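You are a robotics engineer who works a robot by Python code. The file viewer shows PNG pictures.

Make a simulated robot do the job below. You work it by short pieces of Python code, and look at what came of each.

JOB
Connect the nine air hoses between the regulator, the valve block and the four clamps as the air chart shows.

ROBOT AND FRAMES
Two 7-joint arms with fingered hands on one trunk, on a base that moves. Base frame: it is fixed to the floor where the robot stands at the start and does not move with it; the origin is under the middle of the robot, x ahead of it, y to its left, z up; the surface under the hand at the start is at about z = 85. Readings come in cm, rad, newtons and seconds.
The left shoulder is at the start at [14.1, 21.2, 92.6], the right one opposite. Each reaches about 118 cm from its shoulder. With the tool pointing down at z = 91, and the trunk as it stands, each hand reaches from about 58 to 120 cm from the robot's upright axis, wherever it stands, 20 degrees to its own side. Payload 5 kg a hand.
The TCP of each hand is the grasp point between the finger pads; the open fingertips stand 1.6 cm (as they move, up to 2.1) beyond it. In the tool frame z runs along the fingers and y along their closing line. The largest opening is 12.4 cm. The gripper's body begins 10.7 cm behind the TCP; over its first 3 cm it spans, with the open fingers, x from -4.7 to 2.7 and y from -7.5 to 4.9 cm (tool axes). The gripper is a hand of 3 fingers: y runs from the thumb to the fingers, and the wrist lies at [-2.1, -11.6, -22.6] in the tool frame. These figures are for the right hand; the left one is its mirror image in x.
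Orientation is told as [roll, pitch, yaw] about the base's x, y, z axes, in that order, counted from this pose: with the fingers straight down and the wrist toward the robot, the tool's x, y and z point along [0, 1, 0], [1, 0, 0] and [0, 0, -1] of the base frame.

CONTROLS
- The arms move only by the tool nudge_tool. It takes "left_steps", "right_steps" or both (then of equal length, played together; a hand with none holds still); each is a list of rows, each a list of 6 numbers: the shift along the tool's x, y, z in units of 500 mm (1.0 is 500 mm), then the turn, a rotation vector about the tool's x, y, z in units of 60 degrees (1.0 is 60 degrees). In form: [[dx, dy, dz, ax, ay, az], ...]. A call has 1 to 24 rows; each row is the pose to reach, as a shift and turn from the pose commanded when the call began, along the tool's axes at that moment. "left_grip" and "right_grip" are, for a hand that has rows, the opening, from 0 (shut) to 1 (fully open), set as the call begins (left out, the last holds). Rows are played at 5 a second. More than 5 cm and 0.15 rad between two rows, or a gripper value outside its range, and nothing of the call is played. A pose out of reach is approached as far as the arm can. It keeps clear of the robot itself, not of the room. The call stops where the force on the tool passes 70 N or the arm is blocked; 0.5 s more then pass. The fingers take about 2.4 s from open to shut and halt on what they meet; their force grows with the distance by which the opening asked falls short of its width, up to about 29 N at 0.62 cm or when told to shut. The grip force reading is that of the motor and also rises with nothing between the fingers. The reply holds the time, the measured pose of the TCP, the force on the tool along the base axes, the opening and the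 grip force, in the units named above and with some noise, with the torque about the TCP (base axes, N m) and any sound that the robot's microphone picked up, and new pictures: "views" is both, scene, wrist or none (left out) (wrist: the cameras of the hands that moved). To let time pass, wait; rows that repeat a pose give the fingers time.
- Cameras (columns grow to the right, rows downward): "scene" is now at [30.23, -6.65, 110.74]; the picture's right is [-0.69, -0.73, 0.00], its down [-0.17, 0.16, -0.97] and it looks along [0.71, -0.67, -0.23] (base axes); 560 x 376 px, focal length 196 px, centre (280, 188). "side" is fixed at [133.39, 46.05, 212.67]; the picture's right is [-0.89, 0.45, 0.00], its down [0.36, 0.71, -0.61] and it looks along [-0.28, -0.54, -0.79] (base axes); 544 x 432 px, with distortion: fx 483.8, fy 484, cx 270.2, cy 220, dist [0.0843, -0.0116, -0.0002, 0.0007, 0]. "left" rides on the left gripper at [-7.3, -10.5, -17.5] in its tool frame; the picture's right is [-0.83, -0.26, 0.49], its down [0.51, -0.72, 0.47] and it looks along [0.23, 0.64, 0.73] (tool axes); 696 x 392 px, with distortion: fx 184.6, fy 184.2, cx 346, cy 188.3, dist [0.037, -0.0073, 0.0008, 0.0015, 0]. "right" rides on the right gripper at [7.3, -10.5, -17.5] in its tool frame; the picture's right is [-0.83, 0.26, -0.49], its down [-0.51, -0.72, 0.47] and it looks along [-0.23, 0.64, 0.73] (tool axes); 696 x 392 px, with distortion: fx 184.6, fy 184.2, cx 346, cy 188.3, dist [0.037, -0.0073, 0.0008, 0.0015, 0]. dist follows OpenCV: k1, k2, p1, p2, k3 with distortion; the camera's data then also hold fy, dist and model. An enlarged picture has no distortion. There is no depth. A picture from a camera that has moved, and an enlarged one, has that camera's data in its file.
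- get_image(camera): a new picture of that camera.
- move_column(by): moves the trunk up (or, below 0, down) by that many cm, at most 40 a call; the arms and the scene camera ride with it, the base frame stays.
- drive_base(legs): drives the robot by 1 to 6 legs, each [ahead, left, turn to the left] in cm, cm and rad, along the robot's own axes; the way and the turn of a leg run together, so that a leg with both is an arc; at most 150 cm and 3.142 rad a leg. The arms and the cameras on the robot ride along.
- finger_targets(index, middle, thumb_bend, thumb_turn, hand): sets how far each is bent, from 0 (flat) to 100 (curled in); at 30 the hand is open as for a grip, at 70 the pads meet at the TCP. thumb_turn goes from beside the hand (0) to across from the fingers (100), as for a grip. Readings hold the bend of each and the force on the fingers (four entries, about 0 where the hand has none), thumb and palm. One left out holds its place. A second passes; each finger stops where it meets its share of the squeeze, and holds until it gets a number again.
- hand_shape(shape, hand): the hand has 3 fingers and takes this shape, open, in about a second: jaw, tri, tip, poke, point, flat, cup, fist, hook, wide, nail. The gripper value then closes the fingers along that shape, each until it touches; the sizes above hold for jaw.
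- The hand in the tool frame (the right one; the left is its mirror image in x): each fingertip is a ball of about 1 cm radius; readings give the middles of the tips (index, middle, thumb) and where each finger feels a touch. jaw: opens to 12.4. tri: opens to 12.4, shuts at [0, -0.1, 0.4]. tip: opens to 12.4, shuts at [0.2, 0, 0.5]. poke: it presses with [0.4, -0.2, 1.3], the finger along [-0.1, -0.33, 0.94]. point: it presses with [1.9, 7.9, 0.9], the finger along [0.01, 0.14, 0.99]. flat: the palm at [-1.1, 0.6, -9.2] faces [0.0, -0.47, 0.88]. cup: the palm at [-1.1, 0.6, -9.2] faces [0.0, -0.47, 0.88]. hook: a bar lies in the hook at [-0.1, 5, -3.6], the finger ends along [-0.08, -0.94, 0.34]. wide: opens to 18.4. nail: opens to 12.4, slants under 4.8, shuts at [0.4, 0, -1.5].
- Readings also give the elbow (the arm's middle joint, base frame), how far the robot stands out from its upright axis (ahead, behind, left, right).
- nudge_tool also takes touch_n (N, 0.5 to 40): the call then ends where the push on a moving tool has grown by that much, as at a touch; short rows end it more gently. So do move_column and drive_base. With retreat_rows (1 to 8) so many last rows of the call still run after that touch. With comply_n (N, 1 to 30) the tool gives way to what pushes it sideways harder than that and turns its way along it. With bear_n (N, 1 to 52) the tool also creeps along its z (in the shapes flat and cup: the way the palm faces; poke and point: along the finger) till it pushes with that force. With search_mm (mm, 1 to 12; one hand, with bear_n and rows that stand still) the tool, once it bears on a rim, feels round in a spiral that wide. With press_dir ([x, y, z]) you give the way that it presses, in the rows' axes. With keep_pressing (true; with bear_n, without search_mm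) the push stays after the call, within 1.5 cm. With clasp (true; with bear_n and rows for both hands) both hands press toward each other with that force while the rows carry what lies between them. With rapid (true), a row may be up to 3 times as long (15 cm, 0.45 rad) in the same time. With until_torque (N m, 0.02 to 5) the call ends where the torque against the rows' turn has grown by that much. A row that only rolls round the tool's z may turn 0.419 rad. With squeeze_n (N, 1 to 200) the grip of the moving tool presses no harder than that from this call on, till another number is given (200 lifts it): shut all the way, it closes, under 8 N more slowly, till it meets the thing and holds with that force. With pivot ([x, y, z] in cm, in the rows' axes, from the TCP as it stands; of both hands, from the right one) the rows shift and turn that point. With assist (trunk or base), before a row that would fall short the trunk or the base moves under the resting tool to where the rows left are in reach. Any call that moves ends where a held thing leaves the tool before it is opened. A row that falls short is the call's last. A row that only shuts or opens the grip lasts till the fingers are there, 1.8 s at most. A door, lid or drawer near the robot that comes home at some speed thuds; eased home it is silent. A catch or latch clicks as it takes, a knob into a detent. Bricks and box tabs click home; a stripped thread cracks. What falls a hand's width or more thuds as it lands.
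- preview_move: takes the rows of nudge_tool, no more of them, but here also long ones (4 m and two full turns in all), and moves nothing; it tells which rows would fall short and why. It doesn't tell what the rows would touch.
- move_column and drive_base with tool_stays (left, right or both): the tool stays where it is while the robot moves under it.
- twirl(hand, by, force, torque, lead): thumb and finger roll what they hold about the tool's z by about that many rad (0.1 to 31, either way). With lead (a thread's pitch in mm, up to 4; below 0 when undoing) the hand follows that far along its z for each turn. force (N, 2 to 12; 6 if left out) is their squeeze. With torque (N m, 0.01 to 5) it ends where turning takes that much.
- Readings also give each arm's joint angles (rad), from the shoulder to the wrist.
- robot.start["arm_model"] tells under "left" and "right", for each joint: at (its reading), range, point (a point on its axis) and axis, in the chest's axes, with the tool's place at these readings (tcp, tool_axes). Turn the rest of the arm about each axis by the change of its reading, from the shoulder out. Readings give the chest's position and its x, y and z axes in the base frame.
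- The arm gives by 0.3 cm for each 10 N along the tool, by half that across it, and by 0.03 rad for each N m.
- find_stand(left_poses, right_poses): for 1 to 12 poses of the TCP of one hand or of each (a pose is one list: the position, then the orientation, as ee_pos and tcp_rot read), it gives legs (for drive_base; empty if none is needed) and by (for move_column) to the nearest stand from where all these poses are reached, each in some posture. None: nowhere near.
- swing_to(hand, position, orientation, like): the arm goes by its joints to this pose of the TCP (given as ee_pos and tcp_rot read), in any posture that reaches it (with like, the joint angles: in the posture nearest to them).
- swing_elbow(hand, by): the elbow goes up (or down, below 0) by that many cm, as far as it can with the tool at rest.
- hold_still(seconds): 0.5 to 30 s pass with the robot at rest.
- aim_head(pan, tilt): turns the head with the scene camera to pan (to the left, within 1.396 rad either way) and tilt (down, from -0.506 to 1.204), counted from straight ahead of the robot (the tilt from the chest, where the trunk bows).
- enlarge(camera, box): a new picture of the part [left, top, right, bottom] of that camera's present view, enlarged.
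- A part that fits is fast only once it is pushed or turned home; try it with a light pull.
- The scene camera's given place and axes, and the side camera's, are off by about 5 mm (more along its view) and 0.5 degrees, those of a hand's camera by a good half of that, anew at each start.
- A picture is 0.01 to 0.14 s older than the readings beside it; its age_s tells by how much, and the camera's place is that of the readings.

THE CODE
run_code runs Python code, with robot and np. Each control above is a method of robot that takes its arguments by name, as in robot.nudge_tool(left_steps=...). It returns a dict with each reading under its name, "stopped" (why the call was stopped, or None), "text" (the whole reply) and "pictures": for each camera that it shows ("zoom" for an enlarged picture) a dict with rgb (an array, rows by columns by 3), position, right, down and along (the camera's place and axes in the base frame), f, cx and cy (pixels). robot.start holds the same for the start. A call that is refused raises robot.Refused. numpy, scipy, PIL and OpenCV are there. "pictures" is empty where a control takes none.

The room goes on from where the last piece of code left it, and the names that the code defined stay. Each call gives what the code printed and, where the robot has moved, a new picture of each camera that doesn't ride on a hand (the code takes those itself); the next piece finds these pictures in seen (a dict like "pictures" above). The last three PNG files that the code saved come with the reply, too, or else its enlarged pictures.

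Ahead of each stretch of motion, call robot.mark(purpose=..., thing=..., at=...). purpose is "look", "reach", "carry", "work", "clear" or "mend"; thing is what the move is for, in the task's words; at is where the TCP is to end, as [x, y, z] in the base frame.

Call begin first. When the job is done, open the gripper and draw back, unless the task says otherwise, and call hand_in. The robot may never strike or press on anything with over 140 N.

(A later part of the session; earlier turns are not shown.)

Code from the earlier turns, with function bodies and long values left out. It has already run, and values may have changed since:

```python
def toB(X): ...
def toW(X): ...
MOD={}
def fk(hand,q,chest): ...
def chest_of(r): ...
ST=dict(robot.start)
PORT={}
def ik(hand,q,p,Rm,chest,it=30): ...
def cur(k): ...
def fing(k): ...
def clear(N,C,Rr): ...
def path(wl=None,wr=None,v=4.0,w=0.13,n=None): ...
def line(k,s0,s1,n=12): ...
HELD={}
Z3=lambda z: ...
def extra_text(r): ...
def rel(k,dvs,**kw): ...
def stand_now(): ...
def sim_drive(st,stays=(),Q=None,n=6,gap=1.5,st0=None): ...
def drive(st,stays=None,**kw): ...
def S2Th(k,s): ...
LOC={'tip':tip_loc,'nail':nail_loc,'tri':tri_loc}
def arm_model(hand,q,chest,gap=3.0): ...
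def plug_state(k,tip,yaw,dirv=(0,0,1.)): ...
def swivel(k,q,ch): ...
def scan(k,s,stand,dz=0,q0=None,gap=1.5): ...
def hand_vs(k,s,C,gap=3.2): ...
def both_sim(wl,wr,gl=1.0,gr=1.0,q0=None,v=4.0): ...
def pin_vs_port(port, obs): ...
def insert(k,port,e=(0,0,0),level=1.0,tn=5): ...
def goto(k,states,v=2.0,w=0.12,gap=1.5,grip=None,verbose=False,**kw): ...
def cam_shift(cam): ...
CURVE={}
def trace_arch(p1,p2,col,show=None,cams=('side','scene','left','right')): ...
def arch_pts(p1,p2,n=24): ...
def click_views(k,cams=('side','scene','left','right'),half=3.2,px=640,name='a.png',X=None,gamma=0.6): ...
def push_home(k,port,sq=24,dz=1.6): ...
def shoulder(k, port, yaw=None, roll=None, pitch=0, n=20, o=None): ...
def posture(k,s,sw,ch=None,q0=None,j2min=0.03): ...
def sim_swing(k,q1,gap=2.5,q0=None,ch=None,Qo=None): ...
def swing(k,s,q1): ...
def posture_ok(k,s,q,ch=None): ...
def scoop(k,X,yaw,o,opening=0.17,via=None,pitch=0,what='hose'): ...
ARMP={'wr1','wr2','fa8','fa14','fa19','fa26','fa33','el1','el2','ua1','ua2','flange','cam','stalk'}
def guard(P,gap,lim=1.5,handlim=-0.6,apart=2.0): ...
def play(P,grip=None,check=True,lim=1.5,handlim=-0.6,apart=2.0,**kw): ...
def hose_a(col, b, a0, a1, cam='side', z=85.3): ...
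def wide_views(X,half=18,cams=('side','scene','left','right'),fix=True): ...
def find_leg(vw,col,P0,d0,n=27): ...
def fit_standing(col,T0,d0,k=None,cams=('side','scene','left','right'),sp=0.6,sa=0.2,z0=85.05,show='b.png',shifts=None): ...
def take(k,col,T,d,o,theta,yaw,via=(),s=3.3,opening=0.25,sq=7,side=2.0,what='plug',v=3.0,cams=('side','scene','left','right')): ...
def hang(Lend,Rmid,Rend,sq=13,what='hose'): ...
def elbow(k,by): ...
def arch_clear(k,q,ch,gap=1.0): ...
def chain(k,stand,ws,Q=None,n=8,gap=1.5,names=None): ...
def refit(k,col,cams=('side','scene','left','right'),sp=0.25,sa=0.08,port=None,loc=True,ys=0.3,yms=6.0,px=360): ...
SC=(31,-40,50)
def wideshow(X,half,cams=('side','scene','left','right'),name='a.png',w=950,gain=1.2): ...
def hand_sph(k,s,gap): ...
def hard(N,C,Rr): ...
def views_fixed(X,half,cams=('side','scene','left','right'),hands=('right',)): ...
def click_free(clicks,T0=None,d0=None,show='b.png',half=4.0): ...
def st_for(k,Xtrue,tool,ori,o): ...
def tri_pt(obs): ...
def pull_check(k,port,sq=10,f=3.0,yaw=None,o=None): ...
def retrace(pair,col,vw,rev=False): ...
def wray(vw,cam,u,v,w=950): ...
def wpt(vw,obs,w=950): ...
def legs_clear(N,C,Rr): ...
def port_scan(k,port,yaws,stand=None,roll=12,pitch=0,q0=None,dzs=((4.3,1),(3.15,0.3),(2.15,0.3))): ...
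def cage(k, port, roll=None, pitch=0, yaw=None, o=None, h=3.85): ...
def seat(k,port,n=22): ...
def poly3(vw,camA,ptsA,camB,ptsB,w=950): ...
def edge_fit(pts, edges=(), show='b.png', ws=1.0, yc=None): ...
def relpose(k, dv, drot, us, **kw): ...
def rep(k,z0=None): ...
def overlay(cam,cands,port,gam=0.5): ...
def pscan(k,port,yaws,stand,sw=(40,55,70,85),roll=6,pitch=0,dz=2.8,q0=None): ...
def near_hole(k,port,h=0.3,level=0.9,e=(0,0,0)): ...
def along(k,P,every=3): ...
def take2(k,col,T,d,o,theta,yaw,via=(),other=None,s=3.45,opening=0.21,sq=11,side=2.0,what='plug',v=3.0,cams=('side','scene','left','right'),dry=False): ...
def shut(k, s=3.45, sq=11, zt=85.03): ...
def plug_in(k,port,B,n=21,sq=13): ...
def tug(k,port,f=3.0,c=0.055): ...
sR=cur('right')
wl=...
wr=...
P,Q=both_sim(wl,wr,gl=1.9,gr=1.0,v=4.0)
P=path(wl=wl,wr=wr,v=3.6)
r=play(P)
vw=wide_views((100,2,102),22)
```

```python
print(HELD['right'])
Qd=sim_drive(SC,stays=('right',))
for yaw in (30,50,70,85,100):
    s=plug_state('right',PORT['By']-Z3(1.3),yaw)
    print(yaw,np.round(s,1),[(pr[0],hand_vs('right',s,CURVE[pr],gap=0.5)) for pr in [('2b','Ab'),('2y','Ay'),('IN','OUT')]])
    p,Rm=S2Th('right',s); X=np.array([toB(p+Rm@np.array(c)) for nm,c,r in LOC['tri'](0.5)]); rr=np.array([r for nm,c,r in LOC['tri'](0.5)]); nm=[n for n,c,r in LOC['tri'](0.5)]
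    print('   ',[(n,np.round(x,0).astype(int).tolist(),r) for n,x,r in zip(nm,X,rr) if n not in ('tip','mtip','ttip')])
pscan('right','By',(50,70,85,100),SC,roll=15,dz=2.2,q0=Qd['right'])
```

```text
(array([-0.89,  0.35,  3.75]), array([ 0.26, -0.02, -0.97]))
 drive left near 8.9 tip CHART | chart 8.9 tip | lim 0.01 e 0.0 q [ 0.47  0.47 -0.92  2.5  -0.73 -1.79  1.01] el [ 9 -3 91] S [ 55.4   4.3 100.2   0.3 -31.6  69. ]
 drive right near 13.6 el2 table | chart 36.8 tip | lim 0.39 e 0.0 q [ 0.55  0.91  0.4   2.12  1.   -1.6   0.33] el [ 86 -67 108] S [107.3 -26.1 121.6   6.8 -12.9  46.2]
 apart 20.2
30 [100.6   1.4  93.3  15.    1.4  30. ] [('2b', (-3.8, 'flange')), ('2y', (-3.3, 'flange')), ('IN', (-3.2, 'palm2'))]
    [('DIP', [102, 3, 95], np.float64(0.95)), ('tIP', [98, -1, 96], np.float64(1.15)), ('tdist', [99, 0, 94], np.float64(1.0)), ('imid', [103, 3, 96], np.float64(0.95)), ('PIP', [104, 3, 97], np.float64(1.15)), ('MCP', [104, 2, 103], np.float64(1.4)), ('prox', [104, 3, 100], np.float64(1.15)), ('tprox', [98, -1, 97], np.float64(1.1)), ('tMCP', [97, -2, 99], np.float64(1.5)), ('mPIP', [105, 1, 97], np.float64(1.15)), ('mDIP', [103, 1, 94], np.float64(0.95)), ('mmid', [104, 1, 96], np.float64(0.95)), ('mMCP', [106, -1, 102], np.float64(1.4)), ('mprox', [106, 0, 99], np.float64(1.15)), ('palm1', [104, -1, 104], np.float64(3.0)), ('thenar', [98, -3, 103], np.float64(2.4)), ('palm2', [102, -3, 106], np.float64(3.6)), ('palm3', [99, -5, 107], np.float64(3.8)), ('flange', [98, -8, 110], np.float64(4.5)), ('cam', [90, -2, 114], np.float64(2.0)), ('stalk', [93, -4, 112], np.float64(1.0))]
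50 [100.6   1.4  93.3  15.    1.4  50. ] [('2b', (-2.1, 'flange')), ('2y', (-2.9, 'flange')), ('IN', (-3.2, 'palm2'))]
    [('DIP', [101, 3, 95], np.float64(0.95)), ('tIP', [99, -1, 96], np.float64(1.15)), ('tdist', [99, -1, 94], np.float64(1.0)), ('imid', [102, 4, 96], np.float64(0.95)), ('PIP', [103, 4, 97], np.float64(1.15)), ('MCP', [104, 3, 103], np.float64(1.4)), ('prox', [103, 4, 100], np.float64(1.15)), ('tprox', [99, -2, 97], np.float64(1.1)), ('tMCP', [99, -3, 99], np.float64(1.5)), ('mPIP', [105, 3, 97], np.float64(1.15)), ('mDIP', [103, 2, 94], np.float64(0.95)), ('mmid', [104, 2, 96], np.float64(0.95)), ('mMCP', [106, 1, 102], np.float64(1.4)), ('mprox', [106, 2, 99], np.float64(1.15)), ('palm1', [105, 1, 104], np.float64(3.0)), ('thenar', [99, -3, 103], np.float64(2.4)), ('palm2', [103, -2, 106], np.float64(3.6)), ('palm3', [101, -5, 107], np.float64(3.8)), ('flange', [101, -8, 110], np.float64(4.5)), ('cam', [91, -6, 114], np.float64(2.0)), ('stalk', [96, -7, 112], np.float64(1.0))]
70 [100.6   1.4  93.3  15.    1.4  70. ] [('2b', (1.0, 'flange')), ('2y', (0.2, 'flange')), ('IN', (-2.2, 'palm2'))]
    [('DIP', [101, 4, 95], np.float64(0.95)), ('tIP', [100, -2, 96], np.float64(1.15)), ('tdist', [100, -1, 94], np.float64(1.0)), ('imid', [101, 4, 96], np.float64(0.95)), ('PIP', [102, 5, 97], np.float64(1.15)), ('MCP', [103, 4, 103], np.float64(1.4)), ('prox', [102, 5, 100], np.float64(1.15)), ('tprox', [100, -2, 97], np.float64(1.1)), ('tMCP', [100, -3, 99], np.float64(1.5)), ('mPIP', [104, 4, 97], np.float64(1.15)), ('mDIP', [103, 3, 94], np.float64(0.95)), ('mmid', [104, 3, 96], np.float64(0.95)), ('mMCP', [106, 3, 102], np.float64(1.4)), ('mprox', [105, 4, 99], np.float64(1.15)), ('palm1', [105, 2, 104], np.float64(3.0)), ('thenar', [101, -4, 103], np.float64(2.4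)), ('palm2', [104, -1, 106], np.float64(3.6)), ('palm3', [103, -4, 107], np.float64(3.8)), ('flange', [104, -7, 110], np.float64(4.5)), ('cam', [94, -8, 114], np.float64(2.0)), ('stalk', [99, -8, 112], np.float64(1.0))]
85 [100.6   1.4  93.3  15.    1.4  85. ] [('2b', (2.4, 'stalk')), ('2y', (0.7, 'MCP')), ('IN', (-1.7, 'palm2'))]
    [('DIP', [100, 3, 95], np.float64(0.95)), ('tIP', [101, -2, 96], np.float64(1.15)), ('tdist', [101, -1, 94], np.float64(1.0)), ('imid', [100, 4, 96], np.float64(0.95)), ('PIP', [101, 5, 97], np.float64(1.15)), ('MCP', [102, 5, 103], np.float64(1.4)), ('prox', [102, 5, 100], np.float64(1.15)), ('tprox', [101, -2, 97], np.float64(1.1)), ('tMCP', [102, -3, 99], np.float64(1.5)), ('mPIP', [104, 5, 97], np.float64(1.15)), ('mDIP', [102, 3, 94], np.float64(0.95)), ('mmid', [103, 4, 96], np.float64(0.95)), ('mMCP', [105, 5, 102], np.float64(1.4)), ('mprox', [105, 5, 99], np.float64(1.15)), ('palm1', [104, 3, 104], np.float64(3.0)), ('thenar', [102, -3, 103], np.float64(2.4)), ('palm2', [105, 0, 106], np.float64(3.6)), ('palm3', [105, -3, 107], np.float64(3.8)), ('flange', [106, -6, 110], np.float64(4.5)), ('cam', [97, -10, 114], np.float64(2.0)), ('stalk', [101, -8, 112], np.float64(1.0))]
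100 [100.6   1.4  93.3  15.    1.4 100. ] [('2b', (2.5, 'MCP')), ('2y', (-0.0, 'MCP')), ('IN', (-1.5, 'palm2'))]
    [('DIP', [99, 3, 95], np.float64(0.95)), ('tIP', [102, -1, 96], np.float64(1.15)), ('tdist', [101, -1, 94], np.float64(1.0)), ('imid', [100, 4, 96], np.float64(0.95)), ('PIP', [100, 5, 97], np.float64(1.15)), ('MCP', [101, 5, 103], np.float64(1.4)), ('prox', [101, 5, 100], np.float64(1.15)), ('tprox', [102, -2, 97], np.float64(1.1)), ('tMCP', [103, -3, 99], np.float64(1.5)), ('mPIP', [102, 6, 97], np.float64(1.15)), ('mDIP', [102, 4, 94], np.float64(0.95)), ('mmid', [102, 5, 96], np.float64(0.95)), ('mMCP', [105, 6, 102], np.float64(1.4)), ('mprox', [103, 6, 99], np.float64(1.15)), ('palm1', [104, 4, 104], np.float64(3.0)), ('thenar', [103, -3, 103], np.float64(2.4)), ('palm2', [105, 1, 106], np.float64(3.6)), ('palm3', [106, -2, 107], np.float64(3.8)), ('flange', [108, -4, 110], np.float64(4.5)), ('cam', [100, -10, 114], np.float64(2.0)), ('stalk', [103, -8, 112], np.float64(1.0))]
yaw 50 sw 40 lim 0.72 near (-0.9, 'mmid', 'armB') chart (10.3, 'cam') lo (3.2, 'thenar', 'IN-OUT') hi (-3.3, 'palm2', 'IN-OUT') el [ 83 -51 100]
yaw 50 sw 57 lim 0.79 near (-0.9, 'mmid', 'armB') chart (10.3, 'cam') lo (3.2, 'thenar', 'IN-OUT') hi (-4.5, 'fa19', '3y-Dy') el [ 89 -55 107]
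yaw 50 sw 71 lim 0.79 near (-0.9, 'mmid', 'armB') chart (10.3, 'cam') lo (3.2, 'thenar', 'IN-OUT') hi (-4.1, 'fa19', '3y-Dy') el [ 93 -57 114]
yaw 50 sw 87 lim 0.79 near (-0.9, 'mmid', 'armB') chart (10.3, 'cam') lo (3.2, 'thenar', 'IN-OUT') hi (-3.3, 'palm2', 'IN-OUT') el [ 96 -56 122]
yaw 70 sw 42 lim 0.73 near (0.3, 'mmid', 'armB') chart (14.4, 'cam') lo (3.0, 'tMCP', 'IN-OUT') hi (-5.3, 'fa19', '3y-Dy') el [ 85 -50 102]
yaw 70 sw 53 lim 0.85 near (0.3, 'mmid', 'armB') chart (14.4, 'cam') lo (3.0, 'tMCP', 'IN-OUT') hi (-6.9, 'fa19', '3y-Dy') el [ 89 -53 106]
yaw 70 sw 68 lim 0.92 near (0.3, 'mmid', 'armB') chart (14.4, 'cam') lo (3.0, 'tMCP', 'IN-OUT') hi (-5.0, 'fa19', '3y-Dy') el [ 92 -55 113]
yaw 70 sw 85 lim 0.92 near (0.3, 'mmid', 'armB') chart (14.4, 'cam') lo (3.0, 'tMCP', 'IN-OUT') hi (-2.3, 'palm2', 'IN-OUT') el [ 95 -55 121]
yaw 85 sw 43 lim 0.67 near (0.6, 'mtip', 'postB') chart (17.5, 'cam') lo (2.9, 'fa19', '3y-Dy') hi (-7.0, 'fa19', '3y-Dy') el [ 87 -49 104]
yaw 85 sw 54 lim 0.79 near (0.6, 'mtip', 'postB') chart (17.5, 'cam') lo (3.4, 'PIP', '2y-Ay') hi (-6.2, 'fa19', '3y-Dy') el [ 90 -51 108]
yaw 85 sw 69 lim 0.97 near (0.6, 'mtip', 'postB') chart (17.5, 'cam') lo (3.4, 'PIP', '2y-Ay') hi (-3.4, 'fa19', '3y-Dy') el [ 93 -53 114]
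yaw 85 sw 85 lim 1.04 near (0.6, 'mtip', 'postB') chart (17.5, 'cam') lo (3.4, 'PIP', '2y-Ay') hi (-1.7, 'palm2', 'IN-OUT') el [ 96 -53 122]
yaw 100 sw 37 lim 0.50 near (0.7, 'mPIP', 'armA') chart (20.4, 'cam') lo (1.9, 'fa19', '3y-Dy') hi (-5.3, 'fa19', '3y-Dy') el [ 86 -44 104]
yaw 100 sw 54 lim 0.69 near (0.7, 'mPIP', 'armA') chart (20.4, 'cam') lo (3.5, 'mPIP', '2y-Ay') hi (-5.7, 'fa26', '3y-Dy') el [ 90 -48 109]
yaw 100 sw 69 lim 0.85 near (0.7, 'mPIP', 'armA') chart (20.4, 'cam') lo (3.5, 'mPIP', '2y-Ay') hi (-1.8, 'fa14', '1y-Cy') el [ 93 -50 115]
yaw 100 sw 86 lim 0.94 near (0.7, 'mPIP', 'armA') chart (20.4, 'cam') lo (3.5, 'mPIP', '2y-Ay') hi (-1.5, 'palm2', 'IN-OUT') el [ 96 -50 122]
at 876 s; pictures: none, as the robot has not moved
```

```python
robot.mark(purpose='carry',thing='free plug of the yellow hose to clamp B',at=toW(PORT['By']+Z3(4.6)).tolist())
r=drive(SC,stays='right'); fing('right')
q=np.array(ST['right_joint angles']); print(swivel('right',q,chest_of(ST)),toB(ST['right_elbow']))
```

```text
t 882.2 stopped None base [17.96, -47.31, 0.572] chest [19.31, -46.33, 134.69] bow 15.5
  left tcpB [ 55.27   3.98 100.33] F [0.4, -0.6, -0.4] gap 1.85 grip 0.1 elbowB [ 9.37 -3.19 91.34] q [ 0.47  0.47 -0.92  2.5  -0.72 -1.79  1.01]
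  right tcpB [107.1  -26.14 121.85] F [-0.2, 0.8, 0.0] gap 0.44 grip 7.2 elbowB [ 85.72 -66.15 106.72] q [ 0.56  0.88  0.41  2.12  0.99 -1.62  0.3 ]
  > stops so far: 1
stand [ 31.05 -39.96  49.83]
right S [107.31 -25.85 121.5    6.93 -13.01  46.57] gap 0.44 grip 7.2 tips [1.19, 1.21, 0.54] [-0.02, -1.37, 0.38] ff 7.7 6.6 touch [[0.66, 0.75, 0.3], [-0.66, 0.54, 1.01], [0.2, -0.44, 0.38]] F [-0.2, 0.8, 0.0]
34.69973159311016 [ 85.72 -66.15 106.72]
at 882 s; pictures: scene, side
```

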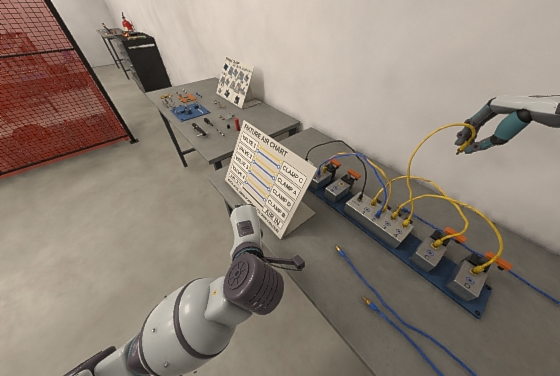

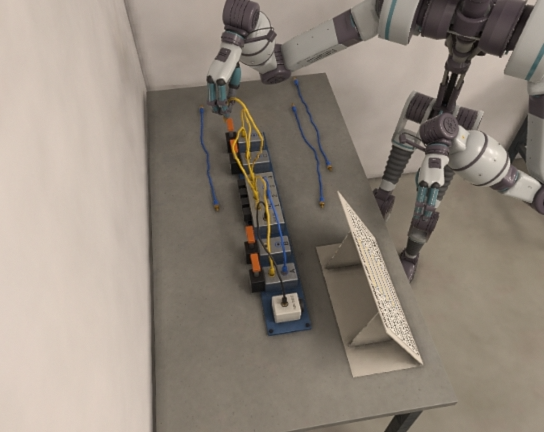

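```python
w1=[[104,-18,121,7,-11,54],[99,-7,118,7,-8,66]]
P,Q=both_sim(None,w1,gr=0.5); along('right',P)
out=scan('right',w1[-1],tuple(stand_now()),q0=Q['right'],gap=0.5)
for o in out: print('sw %.0f lim %.2f'%(o[0],o[2]),np.round(toB(fk('right',o[3],chest_of(ST))[2][3]),0),np.round(o[3],2))
hov=plug_state('right',PORT['By']+Z3(1.2),88); print(hov)
w2=[[93,-1.5,111,11,-4,80],[90.7,1.2,101.5,14,0,87],[94.5,1.4,97.6,15,1,88],hov]
for o in out:
    if 60<o[0]<100:
        q=o[3].copy(); s0=np.array(w1[-1],float); ch=chest_of(ST); txt=''
        for s in w2+[hov-np.array([0,0,2.5,0,0,0])]:
            for p,Rm in line('right',s0,np.array(s,float),6): q,e=ik('right',q,p,Rm,ch)
            s0=np.array(s,float); N,C,Rr=arm_model('right',q,ch,0.5); c=clear(N,C,Rr); a=np.array([n in ARMP for n in N]); rng=MOD['right']['rng']
            D=min((np.linalg.norm(C[a][:,None]-CURVE[pr][None],axis=2).min(1)-Rr[a]-0.3).min() for pr in [('1y','Cy'),('3y','Dy')])
            txt+=' | sw%.0f lim%.2f %s ch%.0f ar%.1f'%(swivel('right',q,ch),np.minimum(q-rng[:,0],rng[:,1]-q).min(),c[0],c[1][0],D)
        print('%.0f'%o[0],txt)
```

```text
sim right N 7 | near 8.4 el2 blkD 6 | chart 18.8 tip 6 | ikerr 0.00 lim 0.39 q [ 0.9   0.75 -0.11  2.    1.   -1.59  0.26] elbow [ 89.54 -53.35 107.78]
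 arms apart 29.1 wr1 ua2 6
  arches right 2.8 fa33 3y-Dy 6
0 [107 -25 121   7 -13  47] el [ 86 -66 107] sw 35 j6 0.39
3 [102 -14 120   7 -10  58] el [ 89 -59 108] sw 38 j6 0.40
6 [ 99  -7 118   7  -8  66] el [ 90 -53 108] sw 38 j6 0.41
sw 3 lim 0.03 [ 80. -35. 100.] [ 0.94  0.26  0.24  2.    0.61 -1.98 -0.11]
sw 9 lim 0.08 [ 81. -38. 100.] [ 0.92  0.34  0.19  2.    0.69 -1.93 -0.04]
sw 14 lim 0.14 [ 83. -41. 101.] [ 0.91  0.42  0.13  2.    0.76 -1.87  0.03]
sw 20 lim 0.20 [ 85. -45. 102.] [ 0.9   0.5   0.08  2.    0.83 -1.81  0.09]
sw 26 lim 0.27 [ 87. -48. 104.] [ 0.89  0.58  0.02  2.    0.89 -1.74  0.15]
sw 32 lim 0.34 [ 88. -51. 106.] [ 0.89  0.67 -0.04  2.    0.95 -1.67  0.21]
sw 38 lim 0.41 [ 90. -53. 108.] [ 0.9   0.75 -0.11  2.    1.   -1.59  0.26]
sw 44 lim 0.49 [ 91. -56. 110.] [ 0.92  0.83 -0.18  2.    1.05 -1.52  0.31]
sw 49 lim 0.51 [ 92. -58. 113.] [ 0.94  0.91 -0.26  2.    1.09 -1.44  0.35]
sw 55 lim 0.51 [ 93. -60. 116.] [ 0.98  0.98 -0.34  2.    1.13 -1.37  0.38]
sw 60 lim 0.51 [ 93. -62. 118.] [ 1.03  1.05 -0.44  2.    1.17 -1.3   0.41]
sw 64 lim 0.51 [ 94. -63. 121.] [ 1.09  1.1  -0.54  2.    1.2  -1.24  0.44]
sw 68 lim 0.51 [ 94. -64. 123.] [ 1.17  1.15 -0.64  2.    1.23 -1.18  0.46]
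sw 71 lim 0.51 [ 95. -65. 125.] [ 1.24  1.19 -0.75  2.    1.25 -1.13  0.48]
sw 74 lim 0.51 [ 95. -65. 127.] [ 1.33  1.22 -0.86  2.    1.27 -1.09  0.5 ]
sw 77 lim 0.51 [ 95. -66. 128.] [ 1.42  1.24 -0.97  2.    1.28 -1.05  0.51]
sw 79 lim 0.51 [ 95. -66. 130.] [ 1.51  1.26 -1.08  2.    1.3  -1.02  0.52]
sw 82 lim 0.51 [ 95. -66. 131.] [ 1.6   1.27 -1.19  2.    1.31 -0.98  0.53]
sw 84 lim 0.51 [ 95. -66. 133.] [ 1.7   1.28 -1.3   2.    1.32 -0.95  0.54]
sw 86 lim 0.51 [ 95. -67. 134.] [ 1.79  1.29 -1.41  2.    1.33 -0.92  0.55]
sw 87 lim 0.51 [ 95. -67. 135.] [ 1.89  1.29 -1.52  2.    1.34 -0.9   0.56]
sw 89 lim 0.51 [ 95. -67. 136.] [ 1.98  1.29 -1.63  2.    1.36 -0.87  0.57]
sw 91 lim 0.51 [ 95. -67. 137.] [ 2.08  1.29 -1.74  2.    1.37 -0.84  0.58]
sw 93 lim 0.51 [ 95. -67. 139.] [ 2.17  1.28 -1.86  2.    1.38 -0.81  0.58]
sw 95 lim 0.51 [ 94. -67. 140.] [ 2.27  1.27 -1.97  2.    1.39 -0.78  0.59]
[100.58   1.42  95.78  14.95   1.38  88.  ]
64  | sw62 lim0.60 (10.4, 'tip', 'CHART') ch10 ar6.0 | sw61 lim0.73 (9.2, 'mtip', 'blkB') ch10 ar0.4 | sw61 lim0.82 (5.2, 'mtip', 'blkB') ch14 ar-2.5 | sw60 lim0.81 (1.1, 'mDIP', 'armB') ch18 ar-2.9 | sw61 lim0.83 (0.5, 'mPIP', 'armA') ch18 ar-4.4
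68  | sw66 lim0.60 (10.4, 'tip', 'CHART') ch10 ar7.5 | sw65 lim0.73 (9.2, 'mtip', 'blkB') ch10 ar1.0 | sw65 lim0.87 (5.2, 'mtip', 'blkB') ch14 ar-1.8 | sw64 lim0.85 (1.1, 'mDIP', 'armB') ch18 ar-1.9 | sw65 lim0.88 (0.5, 'mPIP', 'armA') ch18 ar-3.5
71  | sw69 lim0.60 (10.4, 'tip', 'CHART') ch10 ar8.4 | sw69 lim0.73 (9.2, 'mtip', 'blkB') ch10 ar1.8 | sw69 lim0.87 (5.2, 'mtip', 'blkB') ch14 ar-1.0 | sw68 lim0.90 (1.1, 'mDIP', 'armB') ch18 ar-1.1 | sw69 lim0.93 (0.5, 'mPIP', 'armA') ch18 ar-2.7
74  | sw73 lim0.60 (10.4, 'tip', 'CHART') ch10 ar9.3 | sw73 lim0.73 (9.2, 'mtip', 'blkB') ch10 ar2.6 | sw73 lim0.87 (5.2, 'mtip', 'blkB') ch14 ar-0.2 | sw72 lim0.95 (1.1, 'mDIP', 'armB') ch18 ar-0.3 | sw72 lim0.98 (0.5, 'mPIP', 'armA') ch18 ar-1.9
77  | sw76 lim0.60 (10.4, 'tip', 'CHART') ch10 ar10.2 | sw76 lim0.73 (9.2, 'mtip', 'blkB') ch10 ar3.5 | sw77 lim0.87 (5.2, 'mtip', 'blkB') ch14 ar0.7 | sw76 lim1.00 (1.1, 'mDIP', 'armB') ch18 ar0.5 | sw76 lim1.02 (0.5, 'mPIP', 'armA') ch18 ar-1.1
79  | sw79 lim0.60 (10.4, 'tip', 'CHART') ch10 ar11.0 | sw80 lim0.73 (9.2, 'mtip', 'blkB') ch10 ar4.3 | sw80 lim0.87 (5.2, 'mtip', 'blkB') ch14 ar1.5 | sw80 lim1.04 (1.1, 'mDIP', 'armB') ch18 ar1.4 | sw80 lim1.07 (0.5, 'mPIP', 'armA') ch18 ar-0.3
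82  | sw82 lim0.60 (10.4, 'tip', 'CHART') ch10 ar11.8 | sw83 lim0.73 (9.2, 'mtip', 'blkB') ch10 ar5.1 | sw84 lim0.87 (5.2, 'mtip', 'blkB') ch14 ar2.4 | sw83 lim1.04 (1.1, 'mDIP', 'armB') ch18 ar2.1 | sw84 lim1.07 (0.5, 'mPIP', 'armA') ch18 ar0.5
84  | sw85 lim0.60 (10.4, 'tip', 'CHART') ch10 ar12.5 | sw87 lim0.73 (9.2, 'mtip', 'blkB') ch10 ar5.9 | sw87 lim0.87 (5.2, 'mtip', 'blkB') ch14 ar3.2 | sw86 lim1.04 (1.1, 'mDIP', 'armB') ch18 ar2.9 | sw87 lim1.07 (0.5, 'mPIP', 'armA') ch18 ar1.2
86  | sw88 lim0.60 (10.4, 'tip', 'CHART') ch10 ar13.3 | sw90 lim0.73 (9.2, 'mtip', 'blkB') ch10 ar6.8 | sw90 lim0.87 (5.2, 'mtip', 'blkB') ch14 ar4.0 | sw90 lim1.04 (1.1, 'mDIP', 'armB') ch18 ar3.6 | sw90 lim1.05 (0.5, 'mPIP', 'armA') ch18 ar1.8
87  | sw90 lim0.60 (10.4, 'tip', 'CHART') ch10 ar14.0 | sw93 lim0.73 (9.2, 'mtip', 'blkB') ch10 ar7.6 | sw93 lim0.87 (5.2, 'mtip', 'blkB') ch14 ar4.8 | sw93 lim1.00 (1.1, 'mDIP', 'armB') ch18 ar4.3 | sw94 lim1.00 (0.5, 'mPIP', 'armA') ch18 ar2.4
89  | sw93 lim0.60 (10.4, 'tip', 'CHART') ch10 ar14.7 | sw96 lim0.73 (9.2, 'mtip', 'blkB') ch10 ar8.4 | sw96 lim0.87 (5.2, 'mtip', 'blkB') ch14 ar5.6 | sw96 lim0.92 (1.1, 'mDIP', 'armB') ch18 ar4.9 | sw97 lim0.92 (0.5, 'mPIP', 'armA') ch18 ar2.9
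91  | sw95 lim0.60 (10.4, 'tip', 'CHART') ch10 ar15.3 | sw99 lim0.73 (9.2, 'mtip', 'blkB') ch10 ar9.2 | sw99 lim0.79 (5.2, 'mtip', 'blkB') ch14 ar6.3 | sw99 lim0.84 (1.1, 'mDIP', 'armB') ch18 ar5.4 | sw99 lim0.84 (0.5, 'mPIP', 'armA') ch18 ar3.4
93  | sw98 lim0.60 (10.4, 'tip', 'CHART') ch10 ar15.8 | sw102 lim0.67 (9.2, 'mtip', 'blkB') ch10 ar9.8 | sw102 lim0.71 (5.2, 'mtip', 'blkB') ch14 ar7.0 | sw101 lim0.76 (1.1, 'mDIP', 'armB') ch18 ar5.8 | sw102 lim0.76 (0.5, 'mPIP', 'armA') ch18 ar3.8
95  | sw101 lim0.58 (10.4, 'tip', 'CHART') ch10 ar16.4 | sw105 lim0.58 (9.2, 'mtip', 'blkB') ch10 ar10.4 | sw105 lim0.63 (5.2, 'mtip', 'blkB') ch14 ar7.5 | sw104 lim0.69 (1.1, 'mDIP', 'armB') ch18 ar6.3 | sw105 lim0.70 (0.5, 'mPIP', 'armA') ch18 ar4.2
at 882 s; pictures: none, as the robot has not moved
```

```python
r=play(path(wr=w1,v=4.0)); fing('right')
elbow('right',22)
P,Q=both_sim(None,w2[:2],gr=0.5,v=3.0); along('right',P)
r=play(P); fing('right'); print(extra_text(r))
vw=wideshow((97,-8,104),22,cams=('side','scene','right'))
```

```text
right S [ 98.8   -7.06 118.02   6.93  -7.79  65.76] gap 0.48 grip 7.0 tips [1.28, 1.32, 0.47] [0.01, -1.33, 0.32] ff 7.7 7.2 touch [[0.74, 0.83, 0.49], [-0.59, 0.53, 1.0], [0.18, -0.5, 0.39]] F [0.1, 0.6, -0.8]
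elbow  [ 1.44  1.24 -1.    2.    1.29 -1.04  0.51] [ 94.72 -65.77 128.81] sw 78
 sim right N 8 | near 9.2 mtip blkB 7 | chart 9.6 PIP 5 | ikerr 0.00 lim 0.52 q [ 1.32  0.98 -1.11  1.78  1.48 -0.98  0.11] elbow [ 95.44 -55.22 121.08]
 arms apart 30.4 cam cam 7
  arches right 2.3 palm3 2b-Ab 7
0 [ 98  -6 118   7  -8  68] el [ 95 -65 129] sw 78 j4 0.52
3 [ 93  -2 111  11  -4  80] el [ 96 -60 125] sw 77 j4 0.60
6 [ 91   1 102  14   0  87] el [ 96 -56 121] sw 77 j4 0.72
7 [ 91   1 102  14   0  87] el [ 95 -55 121] sw 77 j4 0.73
right S [ 90.77   1.14 101.65  13.98  -0.23  86.79] gap 0.56 grip 7.1 tips [1.22, 1.19, 0.44] [0.0, -1.4, 0.29] ff 7.3 5.7 touch [[0.75, 0.7, 0.49], [-0.58, 0.54, 0.76], [0.05, -0.54, 0.25]] F [-0.9, -0.9, -0.8]
stops so far: 1
['side', 'scene', 'right']
at 889 s; pictures: scene, side, a.png
```

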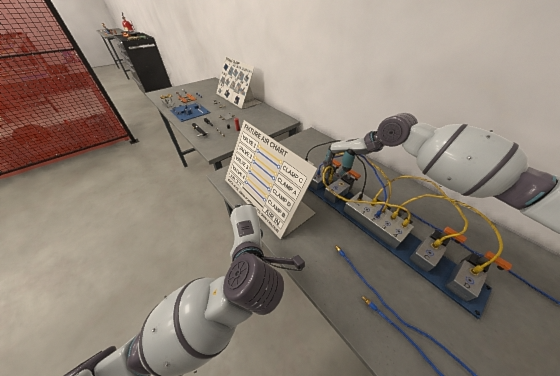

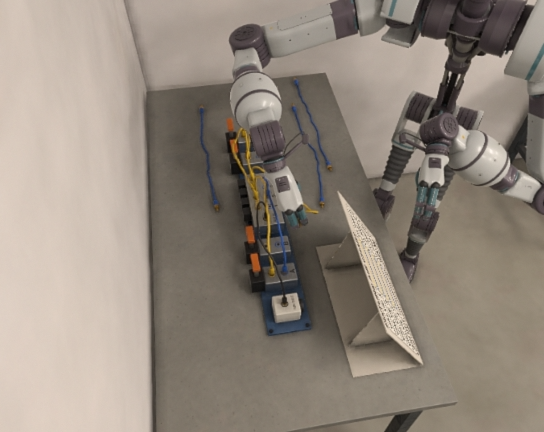

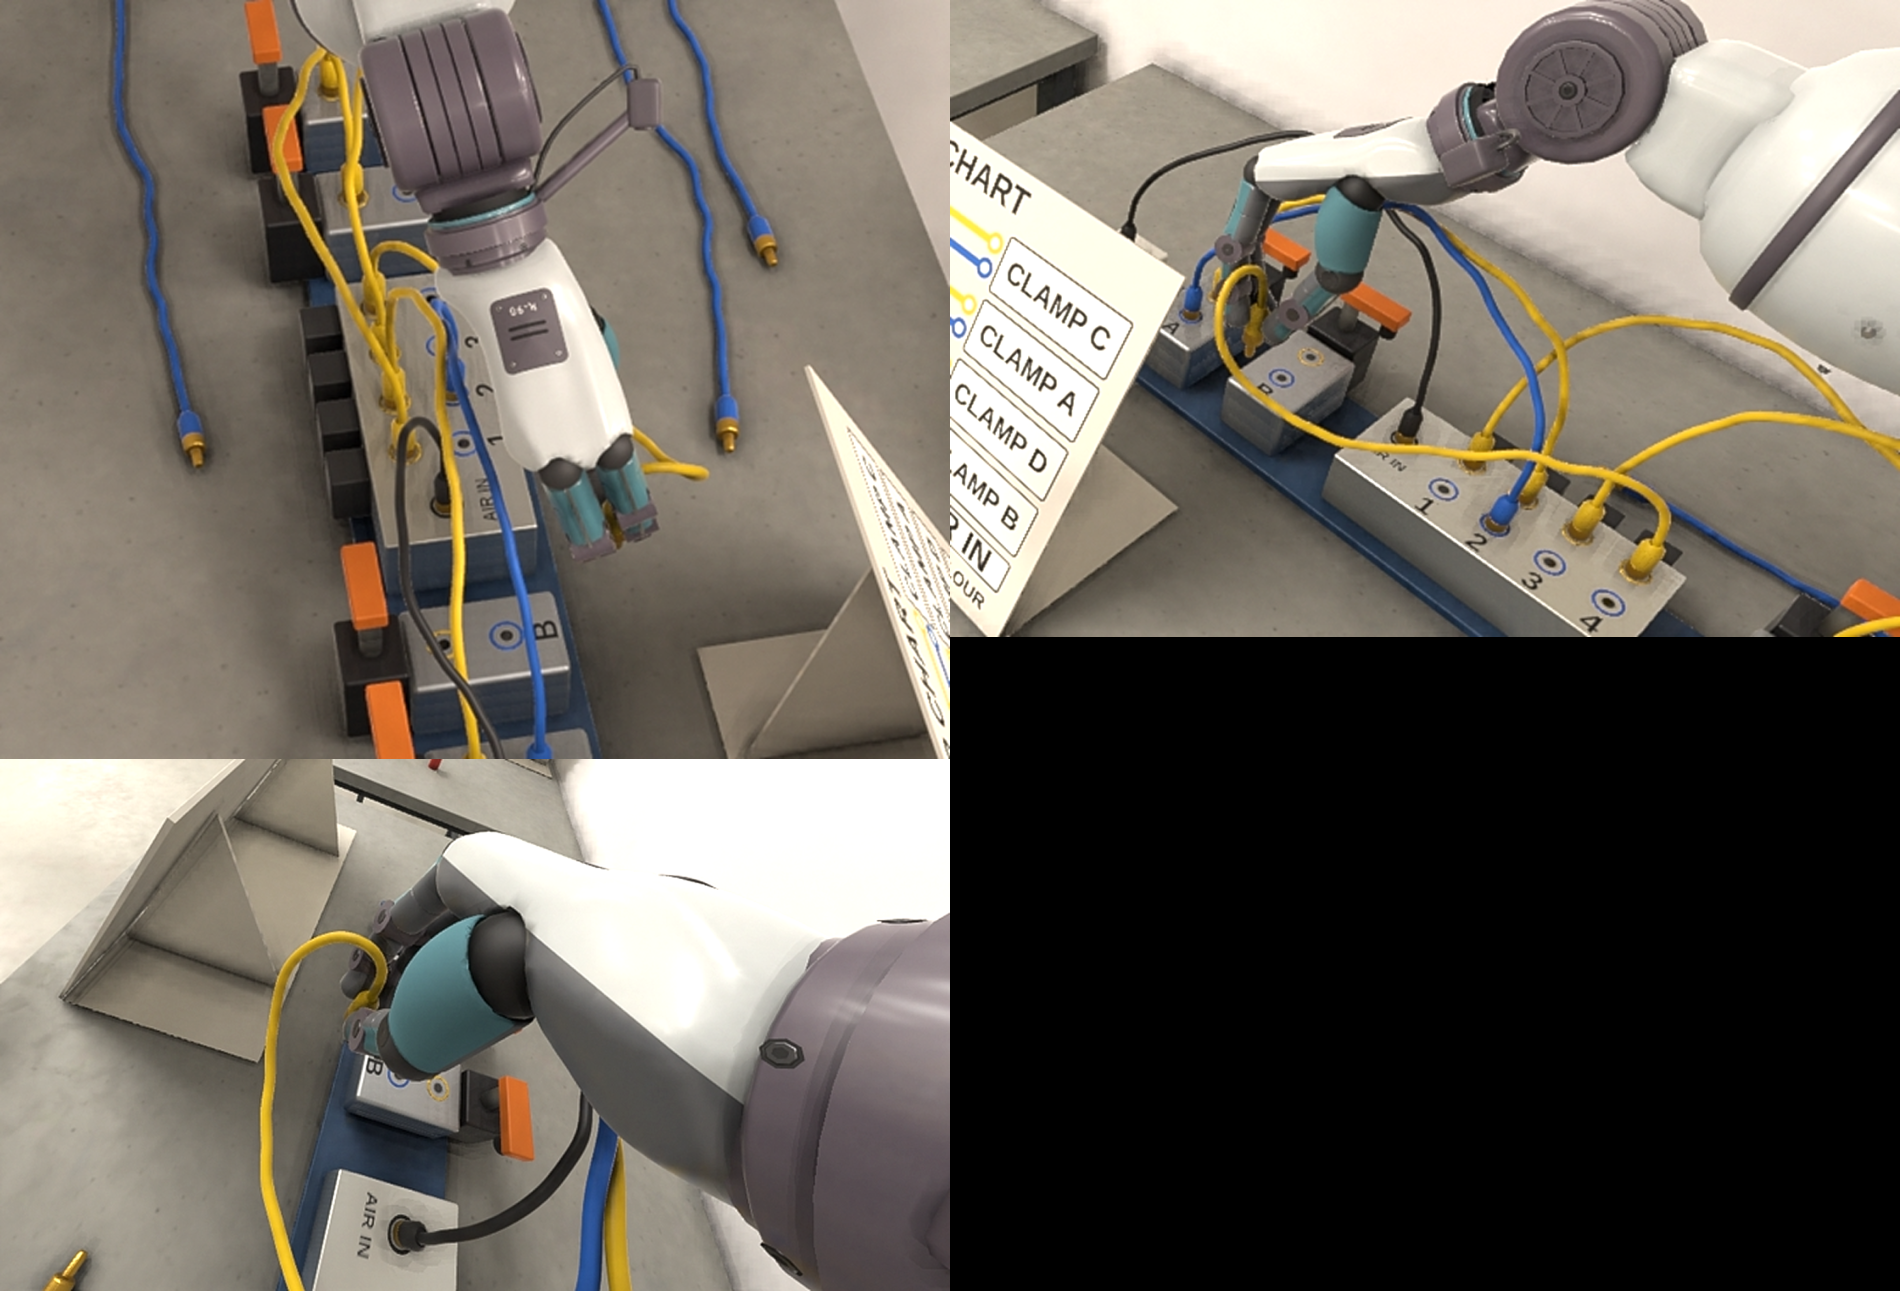

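```python
click_views('right',cams=('side','scene','right'))
```

```text
right ports ['By'] shift [-0.1   0.23  0.04] | vs cmd [-0.28  0.04  0.19]
scene ports ['Db', 'Cb', 'By', 'Bb', '4b', '3b', '1b'] shift [-0.12  0.51 -0.1 ]
['side', 'scene', 'right']
at 889 s; pictures: a.png
```

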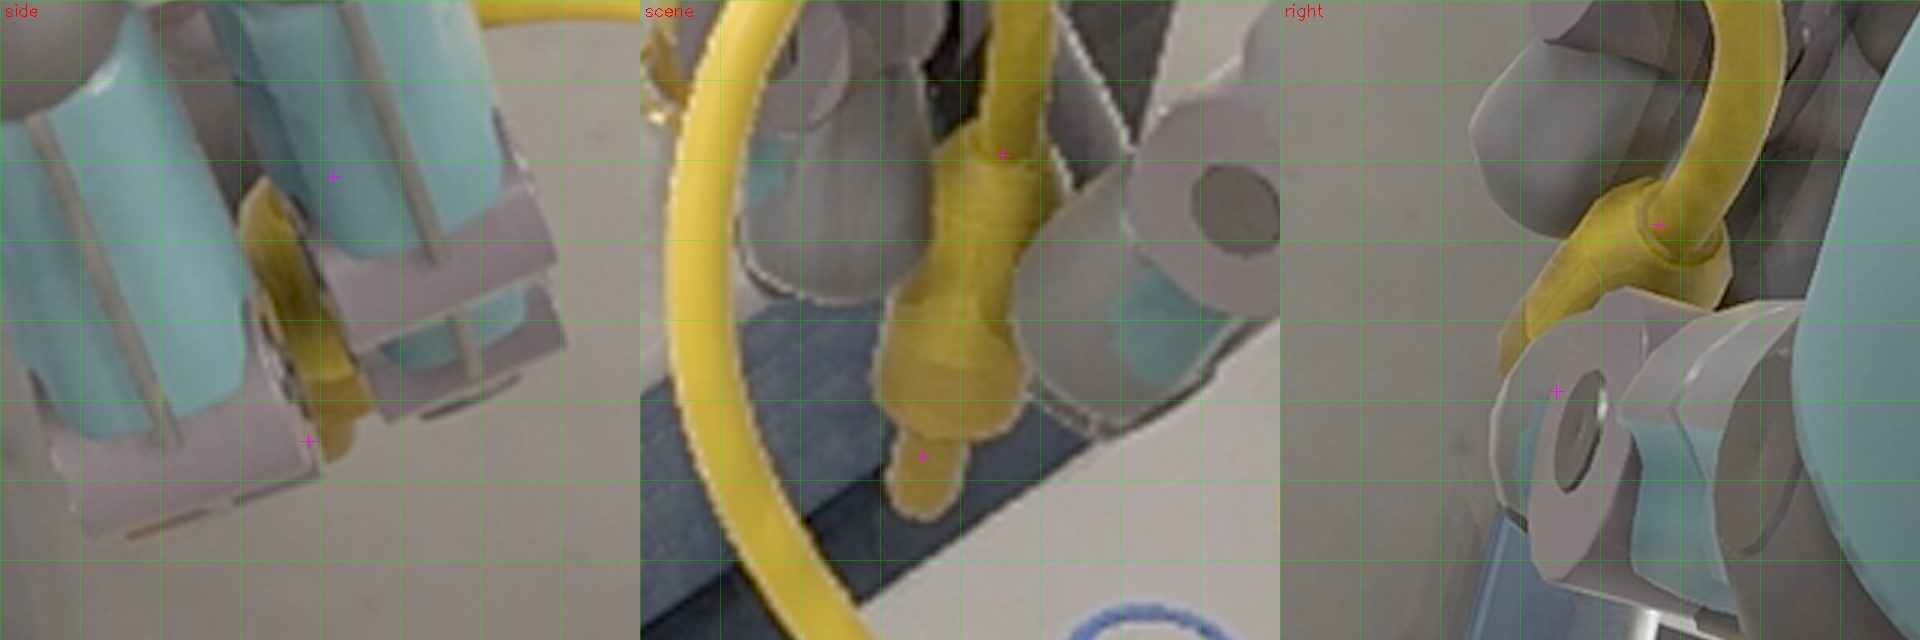

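```python
T,d=edge_fit([('scene',0.33,284,487),('scene',4.5,374,148),('side',0.33,328,432),('right',4.5,400,222)],[('right',0.8,220,360,None),('scene',0.8,233,370,None),('scene',0.8,388,390,None)],ws=0.3)
hov=plug_state('right',PORT['By']+Z3(1.3),88); print(hov, HELD['right'])
```

```text
right tip [90.37  1.09 98.08] dir [0.06 0.06 1.  ] elev 84.8 az 44.8 | in hand: theta 79.4 yawmis 3.9 pinch at 3.61 offset [-0.17  0.09 -0.03] | sd [0.04 0.05 0.05] chi 27.5
[100.4    1.33  96.04  10.62  -3.89  88.  ] (array([-0.84,  0.12,  3.93]), array([ 0.18,  0.07, -0.98]))
at 889 s; pictures: b.png
```

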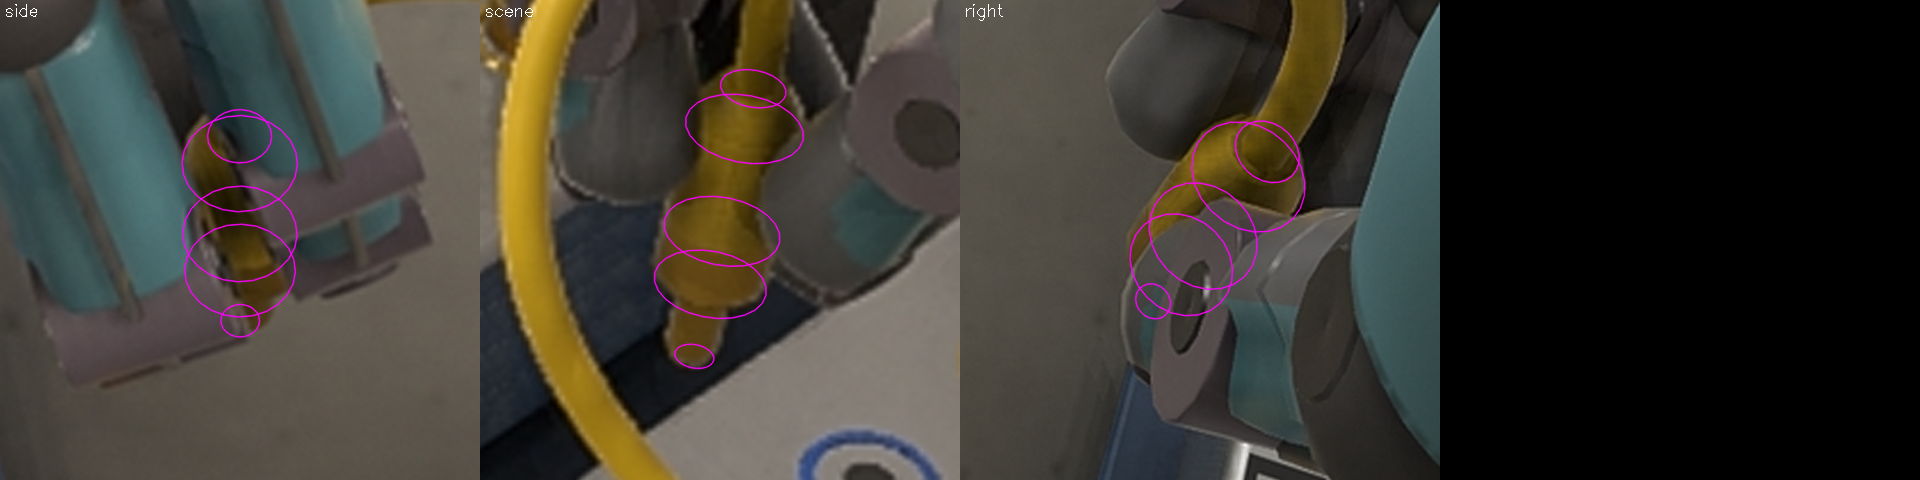

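```python
hov=plug_state('right',PORT['By']+Z3(1.2),88); hov[4]=-2.5; hov[3]=11.5
t,dt=HELD['right']; p,Rm=S2Th('right',hov); tip=toB(p+Rm@t); hov[:3]+=PORT['By']+Z3(1.2)-tip; print(hov)
P,Q=both_sim(None,[[94.5,1.3,98.3,13,-1,88],hov],gr=0.5,v=1.5)
r=play(P,touch_n=11); fing('right'); print(extra_text(r))
vw=wideshow((100,-6,102),20,cams=('side','scene','right'),name='b.png')
click_views('right',cams=('side','scene','right'),X=PORT['By']+Z3(2.6))
```

```text
[100.46   1.41  95.95  11.5   -2.5   88.  ]
 sim right N 9 | near 1.3 mDIP armB 8 | chart 10.2 MCP 0 | ikerr 0.00 lim 0.74 q [ 1.28  0.96 -1.1   1.53  1.59 -0.91 -0.21] elbow [ 94.97 -54.31 119.22]
 arms apart 30.5 cam cam 0
  arches right -2.8 palm3 2b-Ab 4
right S [100.57   1.39  95.84  11.63  -2.41  87.93] gap 0.01 grip 10.1 tips [1.37, 1.19, 0.64] [-0.04, -1.16, 0.31] ff 10.2 8.8 touch [[0.87, 0.84, 0.51], [-0.42, 0.4, 0.51], [0.0, -0.25, 0.34]] F [-1.1, -0.7, -1.1]
stops so far: 1
['side', 'scene', 'right']
right ports ['Bb'] shift [-0.11 -0.   -0.  ] | vs cmd [-0.24  0.05 -0.03]
scene ports ['Db', 'Cb', 'By', '4b', '3b', '1b'] shift [-0.1   0.51 -0.1 ]
['side', 'scene', 'right']
at 894 s; pictures: scene, side, b.png, a.png
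```

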